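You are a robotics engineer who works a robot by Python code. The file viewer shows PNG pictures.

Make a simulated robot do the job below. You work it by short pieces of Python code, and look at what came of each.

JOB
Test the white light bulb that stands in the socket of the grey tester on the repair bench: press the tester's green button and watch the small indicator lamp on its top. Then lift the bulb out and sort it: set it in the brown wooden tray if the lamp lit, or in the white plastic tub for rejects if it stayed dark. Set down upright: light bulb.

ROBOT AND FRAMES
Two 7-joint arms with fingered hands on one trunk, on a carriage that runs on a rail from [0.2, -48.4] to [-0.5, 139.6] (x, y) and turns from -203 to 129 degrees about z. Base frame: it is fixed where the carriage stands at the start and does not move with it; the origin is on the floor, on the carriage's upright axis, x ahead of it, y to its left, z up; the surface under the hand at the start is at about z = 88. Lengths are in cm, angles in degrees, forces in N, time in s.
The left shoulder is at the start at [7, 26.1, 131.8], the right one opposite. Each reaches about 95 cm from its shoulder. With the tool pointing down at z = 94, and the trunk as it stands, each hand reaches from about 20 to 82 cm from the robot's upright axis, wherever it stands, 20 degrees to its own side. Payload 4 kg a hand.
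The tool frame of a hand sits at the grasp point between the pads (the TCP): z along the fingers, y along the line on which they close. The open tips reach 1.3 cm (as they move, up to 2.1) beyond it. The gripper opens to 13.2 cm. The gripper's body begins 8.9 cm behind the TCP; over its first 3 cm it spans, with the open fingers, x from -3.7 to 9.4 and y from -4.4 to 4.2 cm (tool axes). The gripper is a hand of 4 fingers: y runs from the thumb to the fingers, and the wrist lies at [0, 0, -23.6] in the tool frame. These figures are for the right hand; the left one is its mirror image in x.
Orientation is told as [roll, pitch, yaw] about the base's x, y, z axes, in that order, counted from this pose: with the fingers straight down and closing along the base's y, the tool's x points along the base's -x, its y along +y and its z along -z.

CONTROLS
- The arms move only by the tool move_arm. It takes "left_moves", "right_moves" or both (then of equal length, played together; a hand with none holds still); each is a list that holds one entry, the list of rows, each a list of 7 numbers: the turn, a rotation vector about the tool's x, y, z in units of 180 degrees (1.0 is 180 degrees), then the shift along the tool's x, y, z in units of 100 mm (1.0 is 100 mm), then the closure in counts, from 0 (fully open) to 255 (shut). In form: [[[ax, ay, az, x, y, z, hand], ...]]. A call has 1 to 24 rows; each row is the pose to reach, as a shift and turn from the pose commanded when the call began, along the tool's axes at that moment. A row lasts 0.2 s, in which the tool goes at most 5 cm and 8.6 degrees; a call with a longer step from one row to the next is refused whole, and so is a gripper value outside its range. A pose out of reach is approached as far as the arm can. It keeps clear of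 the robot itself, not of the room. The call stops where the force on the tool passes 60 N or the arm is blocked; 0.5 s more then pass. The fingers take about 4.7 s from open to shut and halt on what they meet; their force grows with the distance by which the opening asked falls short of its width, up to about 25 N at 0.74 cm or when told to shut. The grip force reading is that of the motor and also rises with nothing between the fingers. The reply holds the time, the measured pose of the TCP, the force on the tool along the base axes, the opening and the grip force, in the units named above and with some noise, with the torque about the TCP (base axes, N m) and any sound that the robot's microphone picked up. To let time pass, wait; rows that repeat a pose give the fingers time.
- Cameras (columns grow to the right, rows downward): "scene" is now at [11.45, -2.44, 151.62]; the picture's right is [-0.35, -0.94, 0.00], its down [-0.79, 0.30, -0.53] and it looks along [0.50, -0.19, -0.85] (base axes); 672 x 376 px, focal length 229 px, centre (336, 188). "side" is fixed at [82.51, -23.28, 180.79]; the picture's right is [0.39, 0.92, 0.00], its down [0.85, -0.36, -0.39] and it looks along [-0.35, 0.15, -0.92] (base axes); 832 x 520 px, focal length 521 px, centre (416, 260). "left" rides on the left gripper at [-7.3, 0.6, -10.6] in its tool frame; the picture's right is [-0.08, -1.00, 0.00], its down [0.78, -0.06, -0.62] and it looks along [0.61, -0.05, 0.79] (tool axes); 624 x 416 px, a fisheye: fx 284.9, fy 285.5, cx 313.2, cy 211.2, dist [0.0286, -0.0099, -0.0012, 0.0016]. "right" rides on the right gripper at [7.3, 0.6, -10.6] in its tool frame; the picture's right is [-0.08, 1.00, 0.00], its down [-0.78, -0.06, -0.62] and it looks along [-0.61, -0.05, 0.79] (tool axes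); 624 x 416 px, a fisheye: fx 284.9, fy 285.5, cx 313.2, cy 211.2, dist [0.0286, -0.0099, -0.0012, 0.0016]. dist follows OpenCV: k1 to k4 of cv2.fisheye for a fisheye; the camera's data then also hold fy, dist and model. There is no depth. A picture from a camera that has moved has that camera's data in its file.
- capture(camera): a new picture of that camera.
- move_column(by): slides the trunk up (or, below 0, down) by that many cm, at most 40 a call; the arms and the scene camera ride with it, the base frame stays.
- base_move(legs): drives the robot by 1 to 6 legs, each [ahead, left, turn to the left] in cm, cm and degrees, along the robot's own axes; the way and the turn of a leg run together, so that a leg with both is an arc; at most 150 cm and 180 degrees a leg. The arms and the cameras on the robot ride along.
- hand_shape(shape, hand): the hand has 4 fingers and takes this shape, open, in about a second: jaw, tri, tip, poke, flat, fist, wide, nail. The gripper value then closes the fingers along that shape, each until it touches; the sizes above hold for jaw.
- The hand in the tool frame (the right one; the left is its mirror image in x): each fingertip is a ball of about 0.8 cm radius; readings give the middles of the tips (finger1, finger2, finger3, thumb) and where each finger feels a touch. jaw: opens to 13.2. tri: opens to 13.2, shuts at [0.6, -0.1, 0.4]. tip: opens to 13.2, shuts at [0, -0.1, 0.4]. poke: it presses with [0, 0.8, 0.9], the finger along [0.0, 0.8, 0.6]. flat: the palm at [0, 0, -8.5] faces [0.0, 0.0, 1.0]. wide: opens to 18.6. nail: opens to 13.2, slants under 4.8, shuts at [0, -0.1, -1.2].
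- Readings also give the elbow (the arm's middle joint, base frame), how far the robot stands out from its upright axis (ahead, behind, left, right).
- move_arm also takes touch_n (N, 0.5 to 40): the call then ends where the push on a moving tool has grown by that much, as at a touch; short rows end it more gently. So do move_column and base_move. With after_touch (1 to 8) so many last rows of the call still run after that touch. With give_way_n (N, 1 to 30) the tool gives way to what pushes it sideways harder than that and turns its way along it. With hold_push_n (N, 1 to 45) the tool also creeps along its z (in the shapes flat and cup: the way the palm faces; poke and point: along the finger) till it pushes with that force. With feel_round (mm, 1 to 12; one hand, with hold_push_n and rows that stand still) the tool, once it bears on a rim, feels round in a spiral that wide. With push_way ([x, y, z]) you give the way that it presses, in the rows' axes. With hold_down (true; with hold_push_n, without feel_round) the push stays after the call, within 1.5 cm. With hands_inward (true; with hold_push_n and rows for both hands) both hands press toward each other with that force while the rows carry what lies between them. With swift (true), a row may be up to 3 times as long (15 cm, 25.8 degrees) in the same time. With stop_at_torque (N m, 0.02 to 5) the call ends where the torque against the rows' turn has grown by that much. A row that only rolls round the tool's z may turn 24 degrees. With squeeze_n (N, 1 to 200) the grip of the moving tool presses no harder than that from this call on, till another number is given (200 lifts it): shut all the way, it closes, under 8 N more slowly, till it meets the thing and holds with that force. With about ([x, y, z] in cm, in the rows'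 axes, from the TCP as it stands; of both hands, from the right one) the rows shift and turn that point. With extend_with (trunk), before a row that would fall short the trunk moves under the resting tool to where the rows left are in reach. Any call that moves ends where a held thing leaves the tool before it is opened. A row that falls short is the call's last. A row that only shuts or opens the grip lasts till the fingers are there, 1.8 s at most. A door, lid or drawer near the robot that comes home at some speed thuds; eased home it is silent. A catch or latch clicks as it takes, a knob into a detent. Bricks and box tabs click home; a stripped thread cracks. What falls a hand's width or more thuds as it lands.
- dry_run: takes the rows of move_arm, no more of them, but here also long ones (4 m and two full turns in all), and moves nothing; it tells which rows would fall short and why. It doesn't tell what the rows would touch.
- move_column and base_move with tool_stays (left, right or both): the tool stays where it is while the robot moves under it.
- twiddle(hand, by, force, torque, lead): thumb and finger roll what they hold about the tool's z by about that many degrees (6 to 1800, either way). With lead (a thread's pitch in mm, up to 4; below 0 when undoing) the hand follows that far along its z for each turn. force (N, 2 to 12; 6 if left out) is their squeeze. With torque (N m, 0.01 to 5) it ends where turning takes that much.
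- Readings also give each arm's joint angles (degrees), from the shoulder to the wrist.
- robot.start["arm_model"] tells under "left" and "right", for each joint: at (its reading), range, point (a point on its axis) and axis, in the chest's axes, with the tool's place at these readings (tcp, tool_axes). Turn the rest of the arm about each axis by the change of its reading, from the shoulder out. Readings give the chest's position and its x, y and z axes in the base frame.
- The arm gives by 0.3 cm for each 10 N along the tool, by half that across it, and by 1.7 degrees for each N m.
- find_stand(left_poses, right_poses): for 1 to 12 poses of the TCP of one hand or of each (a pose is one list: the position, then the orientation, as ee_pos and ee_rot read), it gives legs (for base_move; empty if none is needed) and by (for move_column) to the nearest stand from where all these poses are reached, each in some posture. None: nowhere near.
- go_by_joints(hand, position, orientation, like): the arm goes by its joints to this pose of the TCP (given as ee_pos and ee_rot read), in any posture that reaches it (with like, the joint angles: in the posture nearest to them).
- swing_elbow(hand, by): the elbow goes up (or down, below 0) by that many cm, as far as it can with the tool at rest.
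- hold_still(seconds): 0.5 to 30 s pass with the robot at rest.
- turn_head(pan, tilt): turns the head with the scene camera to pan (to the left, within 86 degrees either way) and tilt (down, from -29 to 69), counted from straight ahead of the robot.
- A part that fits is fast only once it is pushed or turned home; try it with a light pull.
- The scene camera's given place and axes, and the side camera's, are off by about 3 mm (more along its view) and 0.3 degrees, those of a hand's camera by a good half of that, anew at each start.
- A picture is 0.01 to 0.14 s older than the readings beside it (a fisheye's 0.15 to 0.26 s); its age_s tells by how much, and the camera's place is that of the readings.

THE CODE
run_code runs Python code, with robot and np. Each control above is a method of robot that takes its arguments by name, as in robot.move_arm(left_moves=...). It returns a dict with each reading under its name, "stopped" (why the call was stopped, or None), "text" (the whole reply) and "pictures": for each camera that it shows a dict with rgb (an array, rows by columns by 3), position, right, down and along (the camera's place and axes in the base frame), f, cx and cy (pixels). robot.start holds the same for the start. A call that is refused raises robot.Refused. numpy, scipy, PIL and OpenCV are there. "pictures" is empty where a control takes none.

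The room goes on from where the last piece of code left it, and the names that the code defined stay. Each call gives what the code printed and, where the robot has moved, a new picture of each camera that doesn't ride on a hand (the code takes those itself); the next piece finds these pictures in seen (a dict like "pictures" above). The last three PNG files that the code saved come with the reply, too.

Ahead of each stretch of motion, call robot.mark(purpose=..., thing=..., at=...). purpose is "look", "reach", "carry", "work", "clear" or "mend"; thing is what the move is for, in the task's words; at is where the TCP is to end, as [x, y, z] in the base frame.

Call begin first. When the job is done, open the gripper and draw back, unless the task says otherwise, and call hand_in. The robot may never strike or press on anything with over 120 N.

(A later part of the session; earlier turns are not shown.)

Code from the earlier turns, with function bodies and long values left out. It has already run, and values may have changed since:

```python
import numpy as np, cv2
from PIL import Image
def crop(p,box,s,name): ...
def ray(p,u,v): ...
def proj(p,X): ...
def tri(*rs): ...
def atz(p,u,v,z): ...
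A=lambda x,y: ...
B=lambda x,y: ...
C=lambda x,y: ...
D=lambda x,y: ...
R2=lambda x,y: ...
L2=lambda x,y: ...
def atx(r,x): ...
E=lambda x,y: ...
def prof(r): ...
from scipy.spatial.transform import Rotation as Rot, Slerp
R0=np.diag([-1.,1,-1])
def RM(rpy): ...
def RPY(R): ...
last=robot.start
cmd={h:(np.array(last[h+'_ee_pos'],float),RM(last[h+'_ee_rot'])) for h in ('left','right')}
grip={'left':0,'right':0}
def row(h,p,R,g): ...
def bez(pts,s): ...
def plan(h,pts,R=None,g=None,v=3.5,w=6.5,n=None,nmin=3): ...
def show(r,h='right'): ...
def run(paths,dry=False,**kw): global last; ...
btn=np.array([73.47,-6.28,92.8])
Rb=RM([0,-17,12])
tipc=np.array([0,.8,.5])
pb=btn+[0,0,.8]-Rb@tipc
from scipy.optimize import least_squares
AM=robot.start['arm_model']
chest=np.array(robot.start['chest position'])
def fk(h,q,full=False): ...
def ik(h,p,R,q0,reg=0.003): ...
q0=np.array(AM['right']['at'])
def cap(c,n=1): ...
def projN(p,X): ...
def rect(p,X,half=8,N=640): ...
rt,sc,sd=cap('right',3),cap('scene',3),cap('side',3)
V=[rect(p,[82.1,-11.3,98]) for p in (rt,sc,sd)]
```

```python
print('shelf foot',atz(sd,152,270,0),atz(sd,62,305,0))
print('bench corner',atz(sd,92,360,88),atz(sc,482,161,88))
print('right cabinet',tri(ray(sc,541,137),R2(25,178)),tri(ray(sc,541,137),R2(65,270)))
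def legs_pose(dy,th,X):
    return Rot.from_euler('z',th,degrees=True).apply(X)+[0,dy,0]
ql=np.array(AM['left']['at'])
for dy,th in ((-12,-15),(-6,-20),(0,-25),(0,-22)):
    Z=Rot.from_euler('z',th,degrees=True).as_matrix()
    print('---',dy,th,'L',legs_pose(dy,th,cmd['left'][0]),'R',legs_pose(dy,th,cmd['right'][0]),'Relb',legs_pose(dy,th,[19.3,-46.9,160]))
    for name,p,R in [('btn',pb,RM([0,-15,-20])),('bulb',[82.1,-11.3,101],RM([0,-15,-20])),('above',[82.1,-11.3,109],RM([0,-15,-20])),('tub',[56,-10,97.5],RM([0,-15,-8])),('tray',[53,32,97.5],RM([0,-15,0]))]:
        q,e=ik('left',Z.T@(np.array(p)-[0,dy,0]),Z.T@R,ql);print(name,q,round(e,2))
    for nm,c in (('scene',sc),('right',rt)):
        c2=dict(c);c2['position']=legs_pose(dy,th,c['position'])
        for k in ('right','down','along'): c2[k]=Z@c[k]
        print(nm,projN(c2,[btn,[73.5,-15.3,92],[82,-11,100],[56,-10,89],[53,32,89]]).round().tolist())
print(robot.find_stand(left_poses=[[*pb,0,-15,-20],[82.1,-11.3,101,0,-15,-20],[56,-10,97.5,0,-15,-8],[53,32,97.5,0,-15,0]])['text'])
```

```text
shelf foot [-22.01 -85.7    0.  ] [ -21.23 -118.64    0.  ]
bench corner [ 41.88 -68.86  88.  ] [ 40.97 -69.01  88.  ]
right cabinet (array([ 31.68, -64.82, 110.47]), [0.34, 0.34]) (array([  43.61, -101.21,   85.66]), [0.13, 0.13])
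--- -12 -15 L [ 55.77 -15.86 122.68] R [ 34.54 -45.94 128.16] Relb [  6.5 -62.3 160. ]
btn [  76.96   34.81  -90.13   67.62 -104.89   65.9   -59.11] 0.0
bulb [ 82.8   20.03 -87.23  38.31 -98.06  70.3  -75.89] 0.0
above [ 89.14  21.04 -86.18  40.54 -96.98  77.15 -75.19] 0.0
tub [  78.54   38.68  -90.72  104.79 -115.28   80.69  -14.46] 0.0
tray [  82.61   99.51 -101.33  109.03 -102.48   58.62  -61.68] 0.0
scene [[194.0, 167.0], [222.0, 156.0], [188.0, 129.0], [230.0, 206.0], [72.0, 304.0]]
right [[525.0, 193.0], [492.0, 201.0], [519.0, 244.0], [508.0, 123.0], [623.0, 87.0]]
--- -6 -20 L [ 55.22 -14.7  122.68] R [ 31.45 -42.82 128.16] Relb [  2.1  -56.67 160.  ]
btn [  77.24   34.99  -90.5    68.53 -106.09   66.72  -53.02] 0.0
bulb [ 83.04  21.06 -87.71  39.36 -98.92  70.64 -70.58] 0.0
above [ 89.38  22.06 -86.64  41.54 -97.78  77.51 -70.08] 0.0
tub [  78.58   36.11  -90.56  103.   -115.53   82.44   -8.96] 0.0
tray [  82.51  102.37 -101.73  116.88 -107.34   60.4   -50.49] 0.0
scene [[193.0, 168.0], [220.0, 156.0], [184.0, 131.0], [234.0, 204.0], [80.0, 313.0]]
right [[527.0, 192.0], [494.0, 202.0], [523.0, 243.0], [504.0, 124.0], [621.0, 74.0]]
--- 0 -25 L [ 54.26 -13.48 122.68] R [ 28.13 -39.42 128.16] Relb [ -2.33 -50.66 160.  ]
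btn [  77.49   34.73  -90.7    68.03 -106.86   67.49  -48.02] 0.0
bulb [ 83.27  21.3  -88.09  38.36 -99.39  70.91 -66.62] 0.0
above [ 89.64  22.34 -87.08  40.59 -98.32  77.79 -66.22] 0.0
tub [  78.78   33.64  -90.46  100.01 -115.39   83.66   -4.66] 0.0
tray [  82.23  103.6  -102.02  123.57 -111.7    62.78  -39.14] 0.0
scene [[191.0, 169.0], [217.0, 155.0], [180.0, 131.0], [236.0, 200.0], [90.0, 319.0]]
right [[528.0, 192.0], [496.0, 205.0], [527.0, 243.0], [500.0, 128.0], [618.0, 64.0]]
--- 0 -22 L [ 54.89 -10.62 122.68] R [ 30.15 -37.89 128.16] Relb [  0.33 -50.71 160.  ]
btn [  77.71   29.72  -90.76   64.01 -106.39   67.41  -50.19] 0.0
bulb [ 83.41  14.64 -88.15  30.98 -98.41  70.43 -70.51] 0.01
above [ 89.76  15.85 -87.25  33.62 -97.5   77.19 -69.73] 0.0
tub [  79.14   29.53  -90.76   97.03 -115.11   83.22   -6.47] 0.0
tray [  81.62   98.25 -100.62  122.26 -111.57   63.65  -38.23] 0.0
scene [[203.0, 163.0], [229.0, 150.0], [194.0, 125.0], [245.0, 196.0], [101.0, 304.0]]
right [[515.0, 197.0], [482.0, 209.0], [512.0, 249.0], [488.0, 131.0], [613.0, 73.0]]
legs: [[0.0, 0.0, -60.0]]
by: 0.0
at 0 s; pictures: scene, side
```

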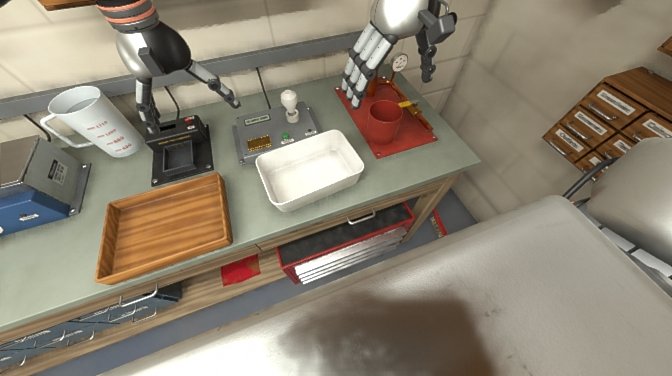

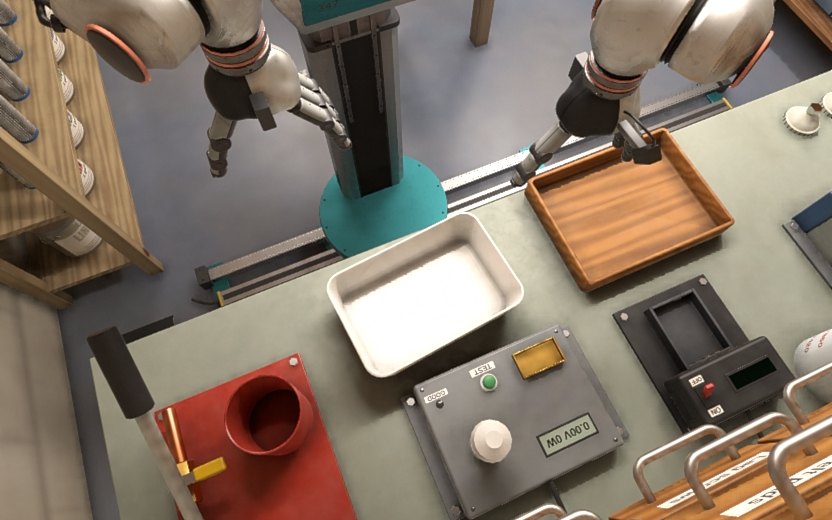

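```python
rt0,sc0,sd0=rt,sc,sd
def sync(r):
    for h in ('left','right'): cmd[h]=(np.array(r[h+'_ee_pos'],float),RM(r[h+'_ee_rot']))
robot.mark(purpose='reach',thing="tester's green button",at=[73.2,-7.0,97.0])
r=robot.base_move(legs=[[0,0,-26]]);print(r['text'])
if not r['stopped']:
    r=robot.hand_shape(shape='poke',hand='left');print(r['text'])
sync(r)
Image.fromarray(cap('left')['rgb']).save('a.png')
Image.fromarray(cap('right')['rgb']).save('b.png')
```

```text
t: 1.9
left_ee_pos: [54.0, -14.16, 122.52]
left_ee_rot: [-0.1, 0.0, -25.9]
left_wrist_force: [0.7, 0.4, 1.0]
left_moment: [0.02, 0.0, 0.04]
left_opening: 13.18
left_finger_force: 0.1
left_shape: jaw
left_fingertips: [[-2.33, 7.41, 0.56], [-0.06, 7.37, 0.49], [2.23, 7.34, 0.55], [0.03, -7.55, 0.44]]
left_joint angles: [98.8, 26.3, -80.1, 83.8, -83.5, 104.5, -31.0]
left_elbow: [54.39, 17.95, 138.02]
right_ee_pos: [27.54, -39.82, 128.09]
right_ee_rot: [0.1, -0.2, -26.0]
right_wrist_force: [0.7, 0.0, -0.3]
right_moment: [-0.02, 0.03, -0.01]
right_opening: 13.16
right_finger_force: 0.1
right_shape: jaw
right_fingertips: [[2.25, 7.46, 0.47], [0.06, 7.28, 0.46], [-2.27, 7.4, 0.45], [-0.01, -7.46, 0.43]]
right_joint angles: [-18.3, 144.0, 27.4, 113.5, -42.7, 70.8, 127.7]
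right_elbow: [-3.22, -50.53, 160.49]
trunk travel left (down, up): [-79.6, 14.4]
robot x, y, heading: [-0.09, 0.24, -25.8]
stands out: [65.5, 81.7, 149.6, 67.7]
chest position: [0.07, 0.24, 131.95]
chest axes: [[0.8994, -0.4372, -0.0002], [0.4372, 0.8994, -0.001], [0.0006, 0.0008, 1.0]]
head pan, tilt: [-20.7, 57.9]
t: 3.5
left_ee_pos: [54.04, -14.35, 122.68]
left_ee_rot: [0.0, 0.0, -25.9]
left_wrist_force: [-0.1, -0.3, -0.1]
left_moment: [-0.01, 0.02, 0.05]
left_opening: 0.01
left_finger_force: 0.0
left_shape: poke
left_fingertips: [[-2.27, 1.08, -3.22], [0.02, 1.3, -2.91], [2.27, 1.04, -3.18], [-0.05, 0.23, 0.3]]
left_joint angles: [98.8, 26.3, -80.1, 83.8, -83.4, 104.5, -31.0]
left_elbow: [54.52, 17.71, 138.0]
right_ee_pos: [27.41, -39.94, 128.16]
right_ee_rot: [0.1, -0.2, -26.0]
right_wrist_force: [0.7, 0.2, -0.8]
right_moment: [0.01, 0.0, -0.01]
right_opening: 13.16
right_finger_force: 0.0
right_shape: jaw
right_fingertips: [[2.25, 7.46, 0.47], [0.06, 7.28, 0.46], [-2.27, 7.4, 0.45], [-0.01, -7.46, 0.43]]
right_joint angles: [-18.3, 143.9, 27.4, 113.5, -42.7, 70.8, 127.7]
right_elbow: [-2.92, -50.4, 160.27]
trunk travel left (down, up): [-79.6, 14.4]
robot x, y, heading: [-0.09, 0.23, -25.9]
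stands out: [65.5, 81.8, 149.5, 67.7]
chest position: [-0.02, 0.01, 131.72]
chest axes: [[0.8991, -0.4378, 0.0], [0.4378, 0.8991, 0.0], [0.0, 0.0, 1.0]]
head pan, tilt: [-20.7, 57.9]
at 3 s; pictures: scene, side, a.png, b.png
```

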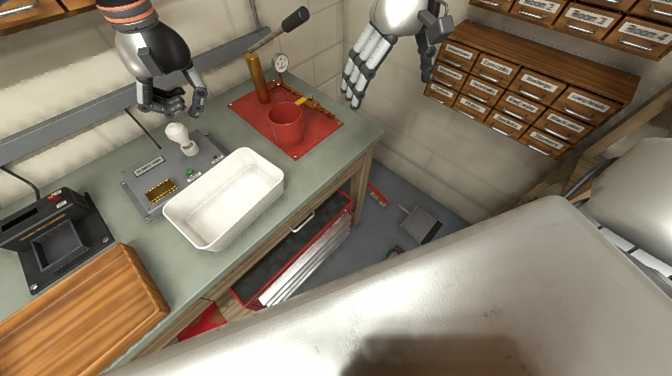

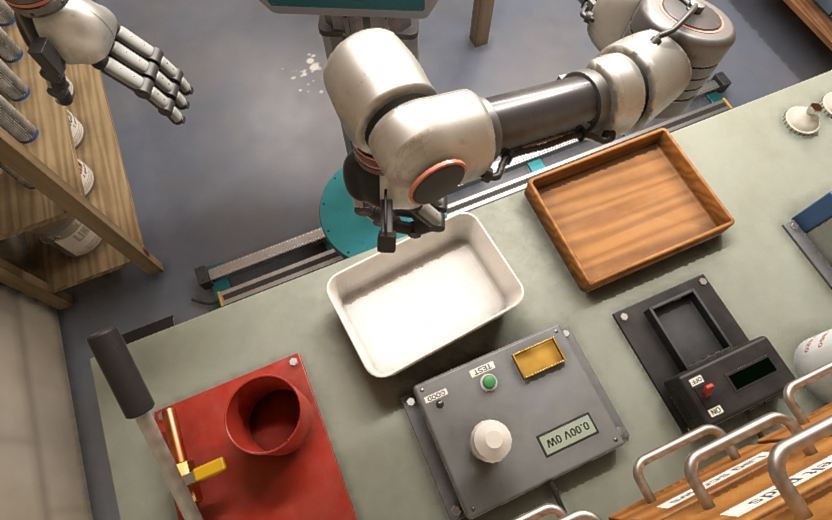

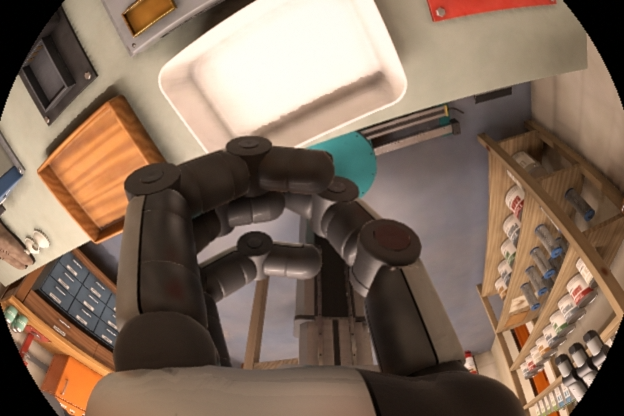

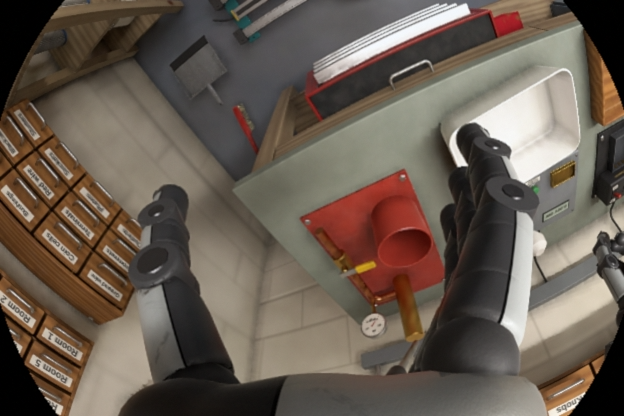

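```python
sc1=cap('scene',3)
def green(p,X,half=2.5):
    v=rect(p,X,half,200);a=v['rgb'].astype(float)
    m=(a[...,1]-np.maximum(a[...,0],a[...,2]))
    m=m>max(15,m.max()*.5)
    ys,xs=np.nonzero(m);return ray(v,xs.mean(),ys.mean())
gs=[green(p,btn) for p in (sc0,sd0,rt0,sc1)]
print(tri(*gs))
btn=tri(*gs)[0]
tipc=np.array([0,.2,.35])
Rb=RM([-7,-20,-15])
pa=btn+[0,0,.8+3]-Rb@tipc
path=plan('left',[[68,-8,116],pa+[-1.5,0,8],pa],Rb)
d=run({'left':path},dry=True);print(d['text'],len(path))
if 'every row' in d['text']:
    robot.mark(purpose='reach',thing="tester's green button",at=pa.tolist())
    r=run({'left':path});show(r,'left')
    lf=cap('left',2);Image.fromarray(lf['rgb']).resize((1248,832),Image.BICUBIC).save('a.png')
    sc=cap('scene',2);sd=cap('side',2);rt=cap('right',2)
    Image.fromarray(np.hstack([rect(p,btn+[0,-2,2],12)['rgb'] for p in (sc,sd,rt)])).save('b.png')
    print(proj(lf,btn)*2)
```

```text
(array([73.39, -6.22, 92.66]), [0.19, 0.17, 0.53, 0.35])
every row is in reach
left fingertips at the last pose, as now bent (base frame): [[74.6, -5.2, 100.4], [72.7, -4.4, 99.4], [70.5, -4.1, 98.9], [73.3, -6.2, 96.5]] 15
t 6.9 stopped None
  left_ee_pos [73.14, -6.49, 96.66]
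  left_ee_rot [-7.0, -19.7, -15.2]
  left_wrist_force [-0.8, -0.9, -0.2]
  left_moment [0.02, 0.0, 0.0]
  left_opening 0.01
  left_finger_force 0.1
  left_shape poke
  left_fingertips [[-2.3, 1.06, -3.37], [0.03, 1.19, -3.23], [2.28, 1.08, -3.3], [-0.05, -0.03, 0.34]]
  left_joint angles [77.4, 42.9, -88.5, 78.0, -107.9, 62.6, -41.6]
  left_elbow [53.6, 28.66, 125.54]
  left joints allow a turn about the tool's z of [130.0, -220.0]
[597.76 350.11]
at 7 s; pictures: scene, side, a.png, b.png
```

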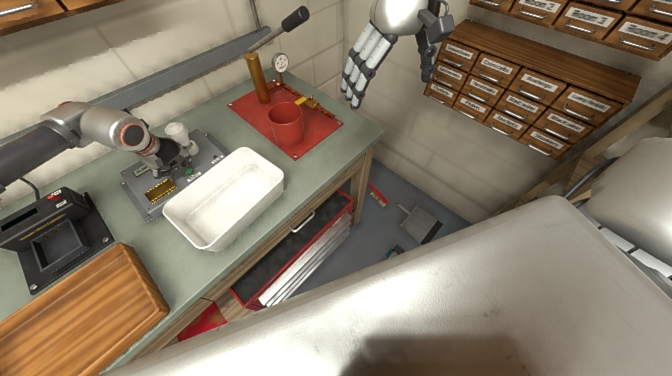

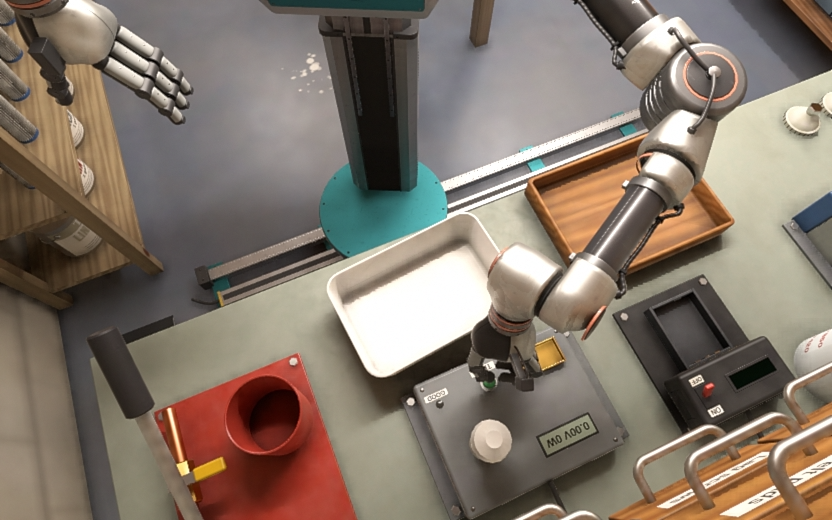

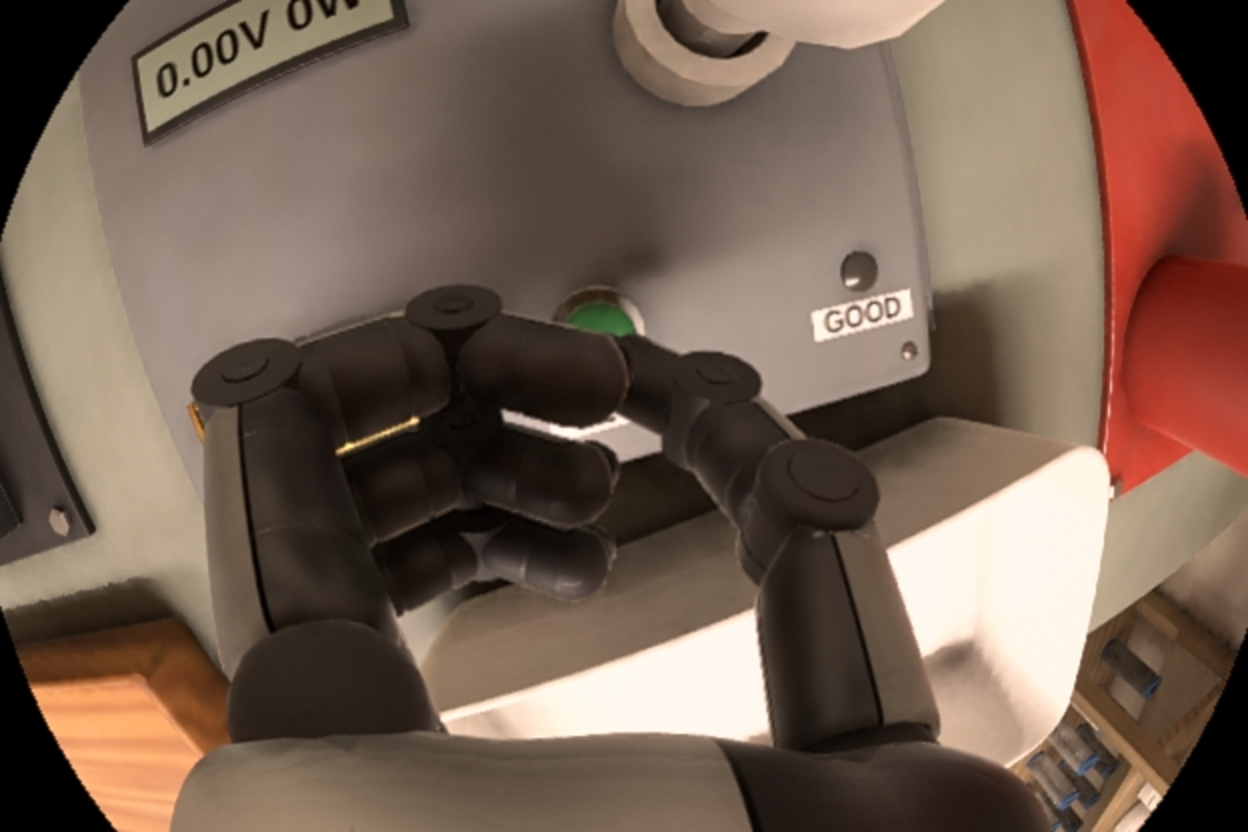

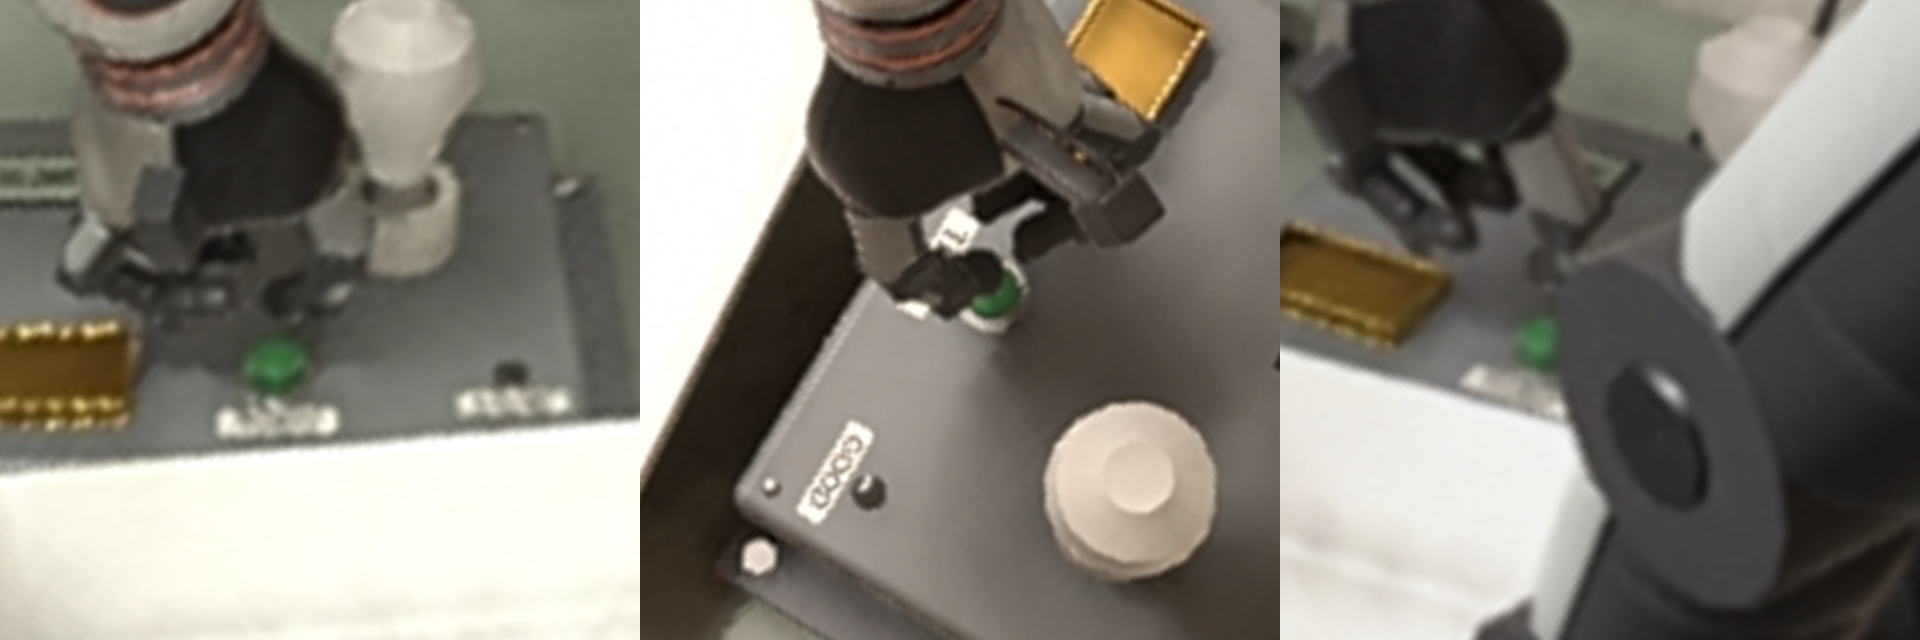

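```python
print(lf['position'])
for z in (92.4,92.7,93): print('btn',atz(lf,601/2-.5,326/2-.5,z))
print('lamp',atz(lf,858/2-.5,270/2-.5,92.1), tri(L2(858,270),ray(sc0,220+538/6-.5,70+360/6-.5)), tri(L2(858,270),ray(sd0,390+199/4-.5,310+376/4-.5)))
print('screw',atz(lf,909/2-.5,350/2-.5,92.0),atz(sd0,390+128/4-.5,310+319/4-.5,92))
def circ(P):
    P=np.array(P)[:,:2];A_=np.c_[2*P,np.ones(len(P))];s=np.linalg.lstsq(A_,(P**2).sum(1),rcond=None)[0]
    return s[:2],np.sqrt(s[2]+s[:2]@s[:2])
for z in (94.3,94.6,94.9):
    print(z,circ([atz(lf,x/2-.5,y/2-.5,z) for x,y in [(624,8),(634,42),(666,72),(708,86),(750,80),(783,57)]]))
top=dict(position=lf['position'])
g=np.linspace(-3,3,600)
W=np.stack(np.broadcast_arrays(73.5-g[:,None],-6.2-g[None,:],92.7),-1)
uv=projN(lf,W).astype(np.float32);Image.fromarray(cv2.remap(lf['rgb'],uv[...,0],uv[...,1],cv2.INTER_CUBIC)).save('a.png')
```

```text
[ 76.98  -5.54 109.12]
btn [74.05 -6.48 92.4 ]
btn [74.11 -6.46 92.7 ]
btn [74.16 -6.45 93.  ]
lamp [ 73.85 -15.26  92.1 ] (array([ 73.79, -15.48,  91.76]), [0.02, 0.02]) (array([ 73.69, -15.29,  92.03]), [0.14, 0.14])
screw [ 70.59 -17.08  92.  ] [ 70.26 -17.05  92.  ]
94.3 (array([ 82.26, -11.25]), np.float64(2.3588659484854473))
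94.6 (array([ 82.16, -11.14]), np.float64(2.317794015601407))
94.9 (array([ 82.05, -11.02]), np.float64(2.268864121003765))
at 7 s; pictures: a.png
```

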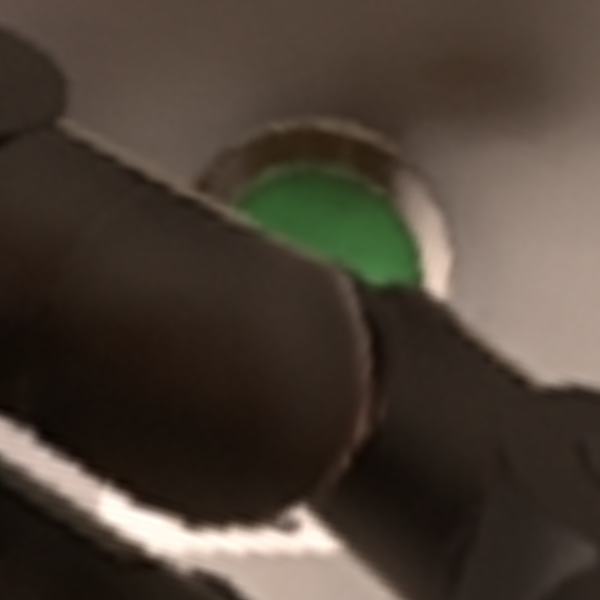

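```python
btn=np.array([73.78,-6.3,92.8]);tipc=np.array([-.03,0.05,.34])
pc=btn+[0,0,.8]-Rb@tipc
path=[(pc+[dx,dy,dz],Rb,0) for dx,dy,dz in [(-.25,-.05,2.4),(-.1,0,1.9),(0,0,1.4),(0,0,.95),(0,0,.55),(0,0,.25),(0,0,0),(0,0,-.15),(0,0,-.3),(0,0,-.45),(0,0,-.6),(0,0,-.75),(0,0,-.9),(0,0,-1.05),(0,0,-1.2)]]
robot.mark(purpose='work',thing="tester's green button",at=(pc-[0,0,.5]).tolist())
r=run({'left':path},touch_n=6);print(pc);print(r['text'])
ims=[cap('left') for _ in range(3)]
sd=cap('side');sc=cap('scene')
Image.fromarray(np.hstack([p['rgb'] for p in ims])).save('a.png')
Image.fromarray(np.hstack([rect(p,[78,-6,93],15)['rgb'] for p in (sc,sd)])).save('b.png')
```

```text
[73.64 -6.27 93.91]
t: 8.9
left_ee_pos: [73.65, -6.14, 94.51]
left_ee_rot: [-7.1, -19.7, -15.2]
left_wrist_force: [1.0, 0.0, 2.0]
left_moment: [0.03, 0.02, 0.01]
left_opening: 0.01
left_finger_force: 0.0
left_shape: poke
left_fingertips: [[-2.3, 1.06, -3.37], [0.03, 1.19, -3.23], [2.28, 1.08, -3.3], [-0.03, 0.04, 0.44]]
left_touch: [-, -, -, [0.59, 0.35, 1.49]]
left_joint angles: [75.4, 42.1, -88.7, 75.6, -108.5, 60.3, -42.8]
left_elbow: [53.49, 28.16, 123.97]
right_ee_pos: [27.4, -39.92, 128.16]
right_ee_rot: [0.1, -0.2, -26.0]
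right_wrist_force: [0.1, -0.5, -0.6]
right_moment: [-0.03, 0.0, -0.02]
right_opening: 13.16
right_finger_force: 0.1
right_shape: jaw
right_fingertips: [[2.25, 7.46, 0.47], [0.06, 7.28, 0.46], [-2.27, 7.4, 0.45], [-0.01, -7.46, 0.43]]
right_joint angles: [-18.3, 144.0, 27.5, 113.5, -42.6, 70.9, 127.6]
right_elbow: [-2.92, -50.4, 160.27]
left joints allow a turn about the tool's z of: [130.0, -220.0]
trunk travel left (down, up): [-79.5, 14.5]
robot x, y, heading: [-0.09, 0.23, -25.9]
stands out: [73.8, 81.7, 149.5, 67.7]
chest position: [0.05, 0.02, 131.76]
chest axes: [[0.8991, -0.4377, 0.0001], [0.4377, 0.8991, 0.0], [-0.0001, 0.0001, 1.0]]
head pan, tilt: [-20.7, 57.9]
heard: click
stopped in row 8 (left hand): the force on the tool changed by as much as was asked; the commanded pose now lies on the row's line, as far along as the tool got
at 9 s; pictures: scene, side, a.png, b.png
```

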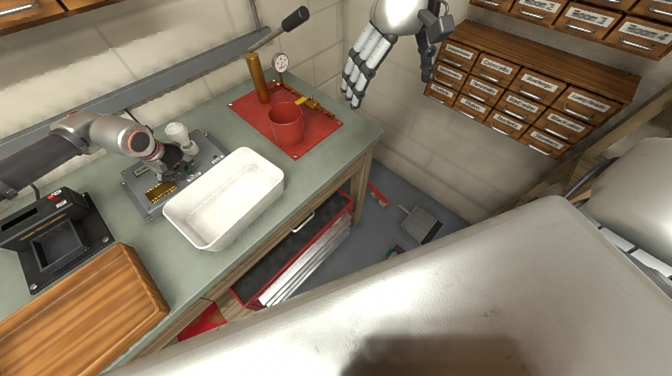

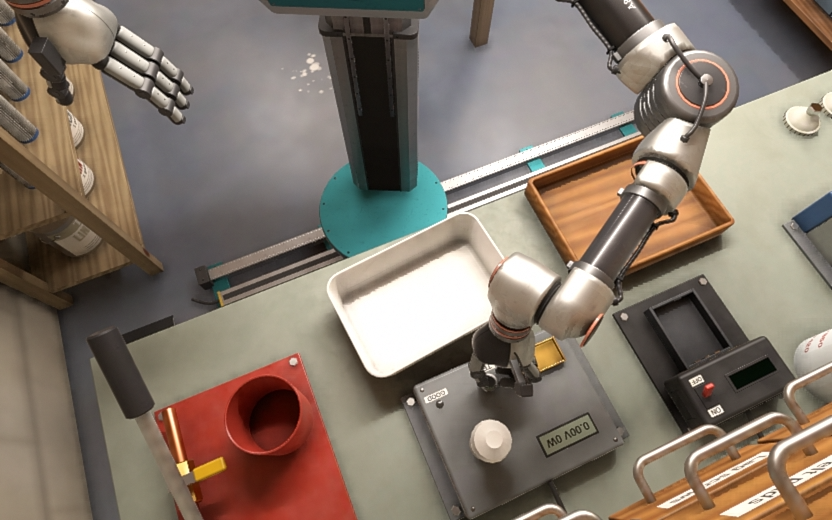

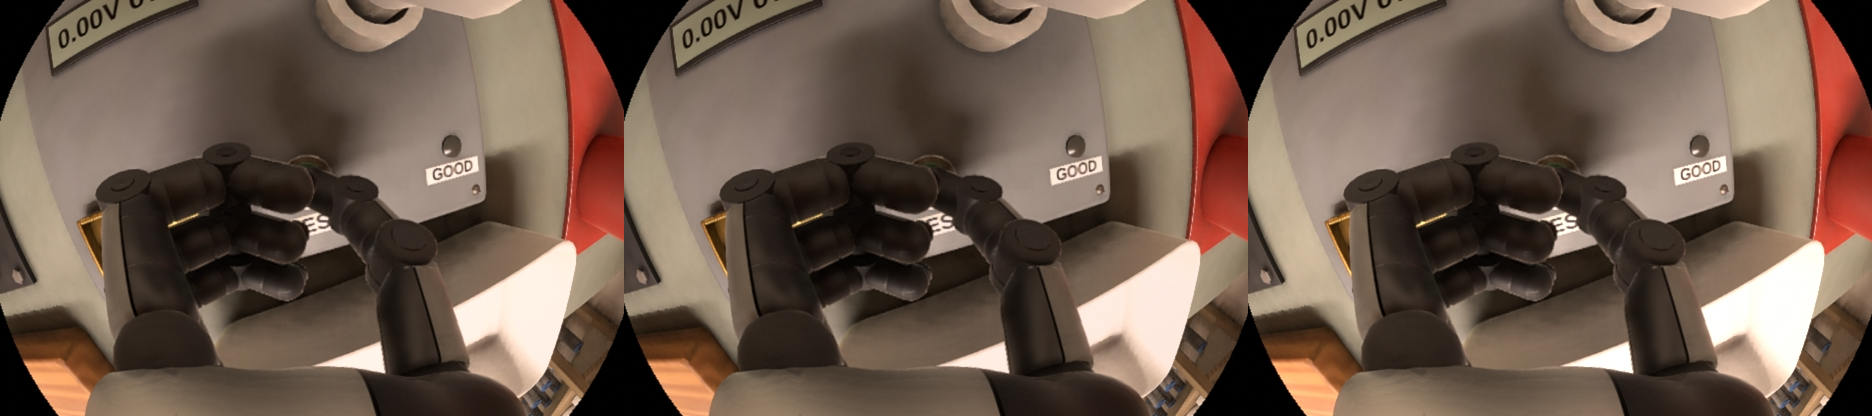

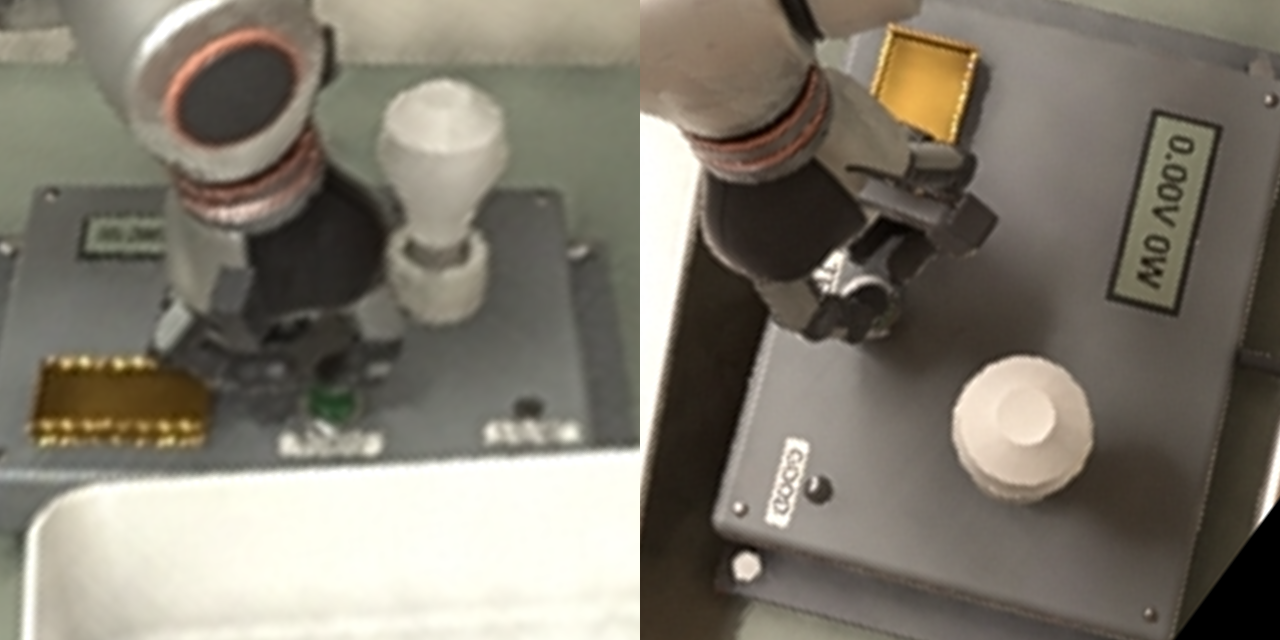

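```python
p0,_=cmd['left'];cmd['left']=(np.array([pc[0],pc[1],p0[2]]),Rb)
p0=cmd['left'][0]
r=run({'left':[(p0,Rb,0)]*3},hold_push_n=6,push_way=(Rb.T@[0,0,-1.]).tolist(),hold_down=True)
print('\n'.join(l for l in r['text'].split('\n') if not l.startswith('right')))
ims=[];sds=[]
for i in range(5):
    ims.append(cap('left'));sds.append(cap('side'))
    if i<4:
        r=robot.hold_still(seconds=0.5);print(r['t'],r['left_ee_pos'],r['left_wrist_force'],r.get('heard'))
Image.fromarray(np.hstack([p['rgb'][:260,30:520] for p in ims[::2]])).save('a.png')
Image.fromarray(np.hstack([rect(p,[79,-6,93],14,380)['rgb'] for p in sds])).save('b.png')
```

```text
t: 9.8
left_ee_pos: [73.63, -6.18, 94.5]
left_ee_rot: [-7.1, -19.8, -15.2]
left_wrist_force: [1.4, -0.7, 5.8]
left_mean force: [0.53, -0.3, 5.05]
left_still pressing with: 6
left_moment: [0.0, -0.04, 0.01]
left_opening: 0.01
left_finger_force: 0.0
left_shape: poke
left_fingertips: [[-2.3, 1.06, -3.37], [0.03, 1.19, -3.23], [2.28, 1.08, -3.3], [-0.04, 0.08, 0.43]]
left_touch: [-, -, -, [0.63, 0.29, 1.42]]
left_joint angles: [75.3, 42.1, -88.6, 75.5, -108.6, 60.1, -42.7]
left_elbow: [53.56, 28.3, 124.54]
left joints allow a turn about the tool's z of: [130.0, -220.0]
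trunk travel left (down, up): [-79.5, 14.5]
robot x, y, heading: [-0.09, 0.23, -25.9]
stands out: [73.8, 81.8, 149.5, 67.7]
chest position: [-0.05, -0.0, 131.69]
chest axes: [[0.8991, -0.4378, 0.0005], [0.4378, 0.8991, 0.0003], [-0.0006, 0.0, 1.0]]
head pan, tilt: [-20.7, 57.9]
10.3 [73.63, -6.18, 94.5] [0.7, -1.6, 6.8] None
10.8 [73.66, -6.12, 94.48] [0.5, 0.0, 4.8] None
11.3 [73.65, -6.16, 94.46] [1.4, -0.5, 6.6] None
11.8 [73.63, -6.16, 94.5] [0.7, -1.2, 6.8] None
at 12 s; pictures: scene, side, a.png, b.png
```

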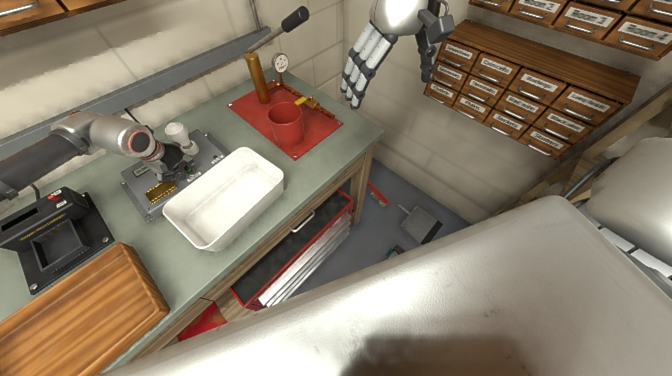

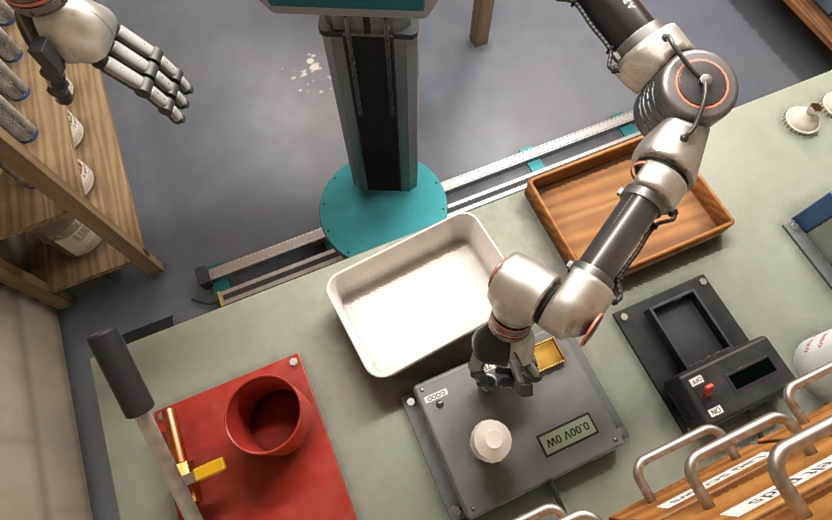

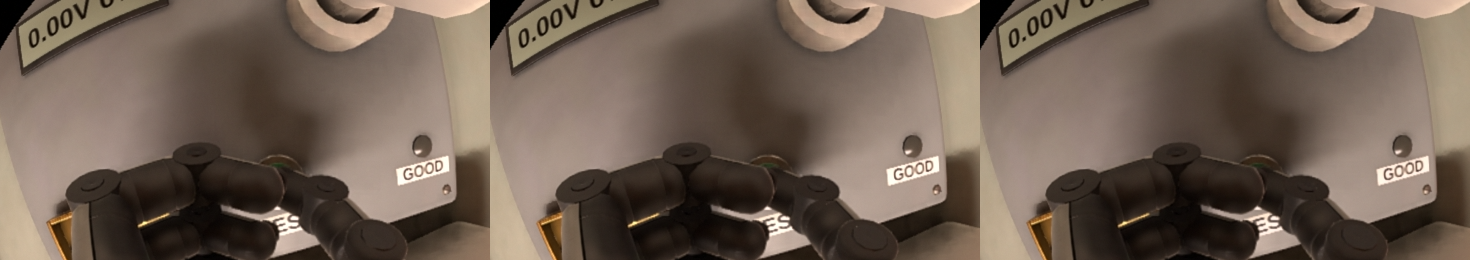

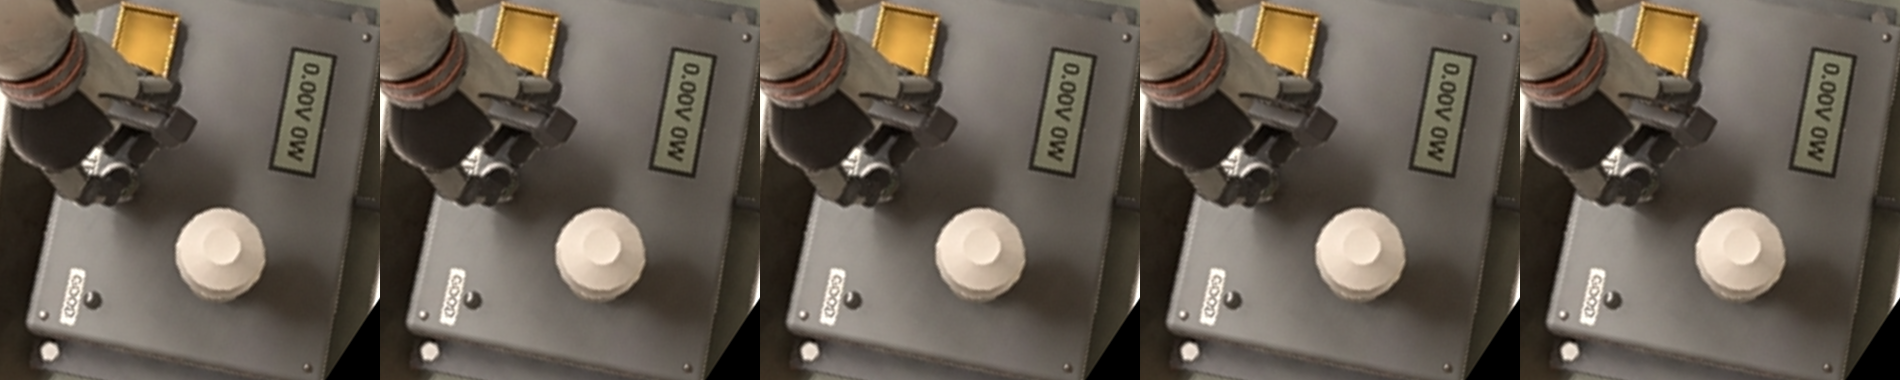

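```python
lf2=cap('left',6);sc2=cap('scene',6);rt2=cap('right',6)
def gam(a,g=.6): return (255*(a/255.)**g).astype(np.uint8)
def ortho(p,c,half,N=500):
    g=np.linspace(-half,half,N)
    W=np.stack(np.broadcast_arrays(c[0]-g[:,None],c[1]-g[None,:],c[2]),-1)
    uv=projN(p,W).astype(np.float32);return cv2.remap(p['rgb'],uv[...,0],uv[...,1],cv2.INTER_CUBIC)
c=[73.8,-6.3,92.5]
Image.fromarray(gam(np.vstack([np.hstack([ortho(l,c,2.5),rect(s,c,3,500)['rgb'],rect(q,c,3,500)['rgb']]) for l,s,q in ((lf,sc1,rt),(lf2,sc2,rt2))]))).save('a.png')
```

```text
at 12 s; pictures: a.png
```

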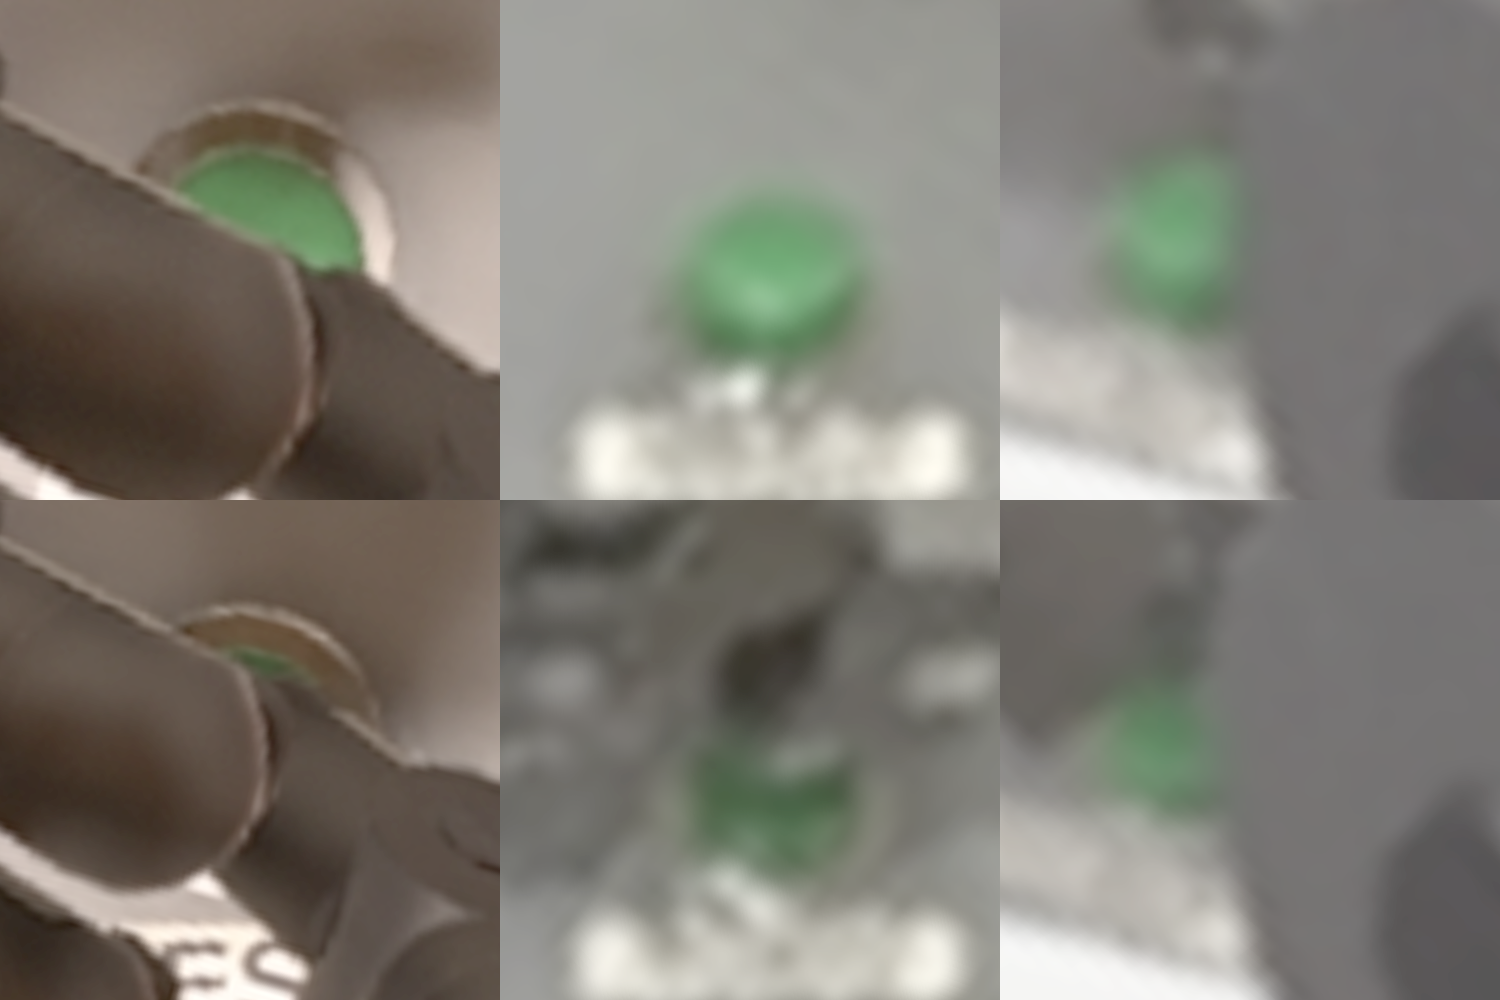

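```python
cmd['left']=(np.array([pc[0],pc[1],94.33]),Rb)
Rg=RM([0,-14,-20])
bc=np.array([82.3,-11.25,100.7])
tg=np.array([0,-.1,1.3])
pg=bc-Rg@tg
ph=pg+[-.8,.3,6.0]
path=plan('left',[[73.2,-6.0,104],[75,-7,110],ph],Rg,v=3.0)
d=run({'left':path},dry=True);print(d['text'],len(path),pg,ph)
def txt(r): print('\n'.join(l for l in r['text'].split('\n') if not l.startswith(('right','chest','trunk','stands','head p','robot'))))
if 'every row' in d['text']:
    robot.mark(purpose='reach',thing='light bulb',at=pg.tolist())
    r=run({'left':path});txt(r)
    s1=cap('scene')
    if not r['stopped']:
        r=robot.hand_shape(shape='jaw',hand='left');txt(r)
    lf=cap('left',3);Image.fromarray(lf['rgb']).resize((1248,832),Image.BICUBIC).save('a.png')
    sc=cap('scene',2);sd=cap('side',2)
    Image.fromarray(np.hstack([rect(p,[79,-10,99],14)['rgb'] for p in (s1,sc,sd)])).save('b.png')
    Image.fromarray(np.hstack([ortho(lf,[82.3,-11.25,z],4,640) for z in (103.1,101.8)])).save('c.png')
    print(lf['position'])
```

```text
every row is in reach
left fingertips at the last pose, as now bent (base frame): [[83.0, -10.1, 111.6], [80.9, -9.3, 111.0], [78.8, -8.6, 110.4], [81.3, -10.7, 107.4]] 10 [ 82.04 -11.05 101.96] [ 81.24 -10.75 107.96]
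t: 14.3
left_ee_pos: [81.27, -10.59, 107.86]
left_ee_rot: [0.0, -14.0, -20.1]
left_wrist_force: [-1.1, -0.2, 0.4]
left_moment: [-0.01, -0.03, 0.01]
left_opening: 0.01
left_finger_force: 0.0
left_shape: poke
left_fingertips: [[-2.3, 1.06, -3.37], [0.03, 1.19, -3.23], [2.28, 1.08, -3.3], [0.05, -0.08, 0.39]]
left_joint angles: [87.9, 25.7, -85.1, 45.1, -100.1, 78.8, -64.4]
left_elbow: [54.87, 17.0, 130.74]
left joints allow a turn about the tool's z of: [100.0, -240.0]
t: 15.2
left_ee_pos: [81.26, -10.58, 107.83]
left_ee_rot: [0.0, -14.1, -20.1]
left_wrist_force: [0.0, 0.1, -0.4]
left_moment: [0.01, -0.02, -0.01]
left_opening: 13.18
left_finger_force: 0.0
left_shape: jaw
left_fingertips: [[-2.33, 7.12, 0.54], [0.1, 7.32, 0.73], [2.29, 7.25, 0.59], [0.04, -7.06, 0.66]]
left_joint angles: [87.9, 25.8, -85.2, 45.3, -100.2, 78.8, -64.2]
left_elbow: [54.85, 17.3, 130.67]
[ 85.65 -11.82 119.89]
at 15 s; pictures: scene, side, a.png, b.png, c.png
```

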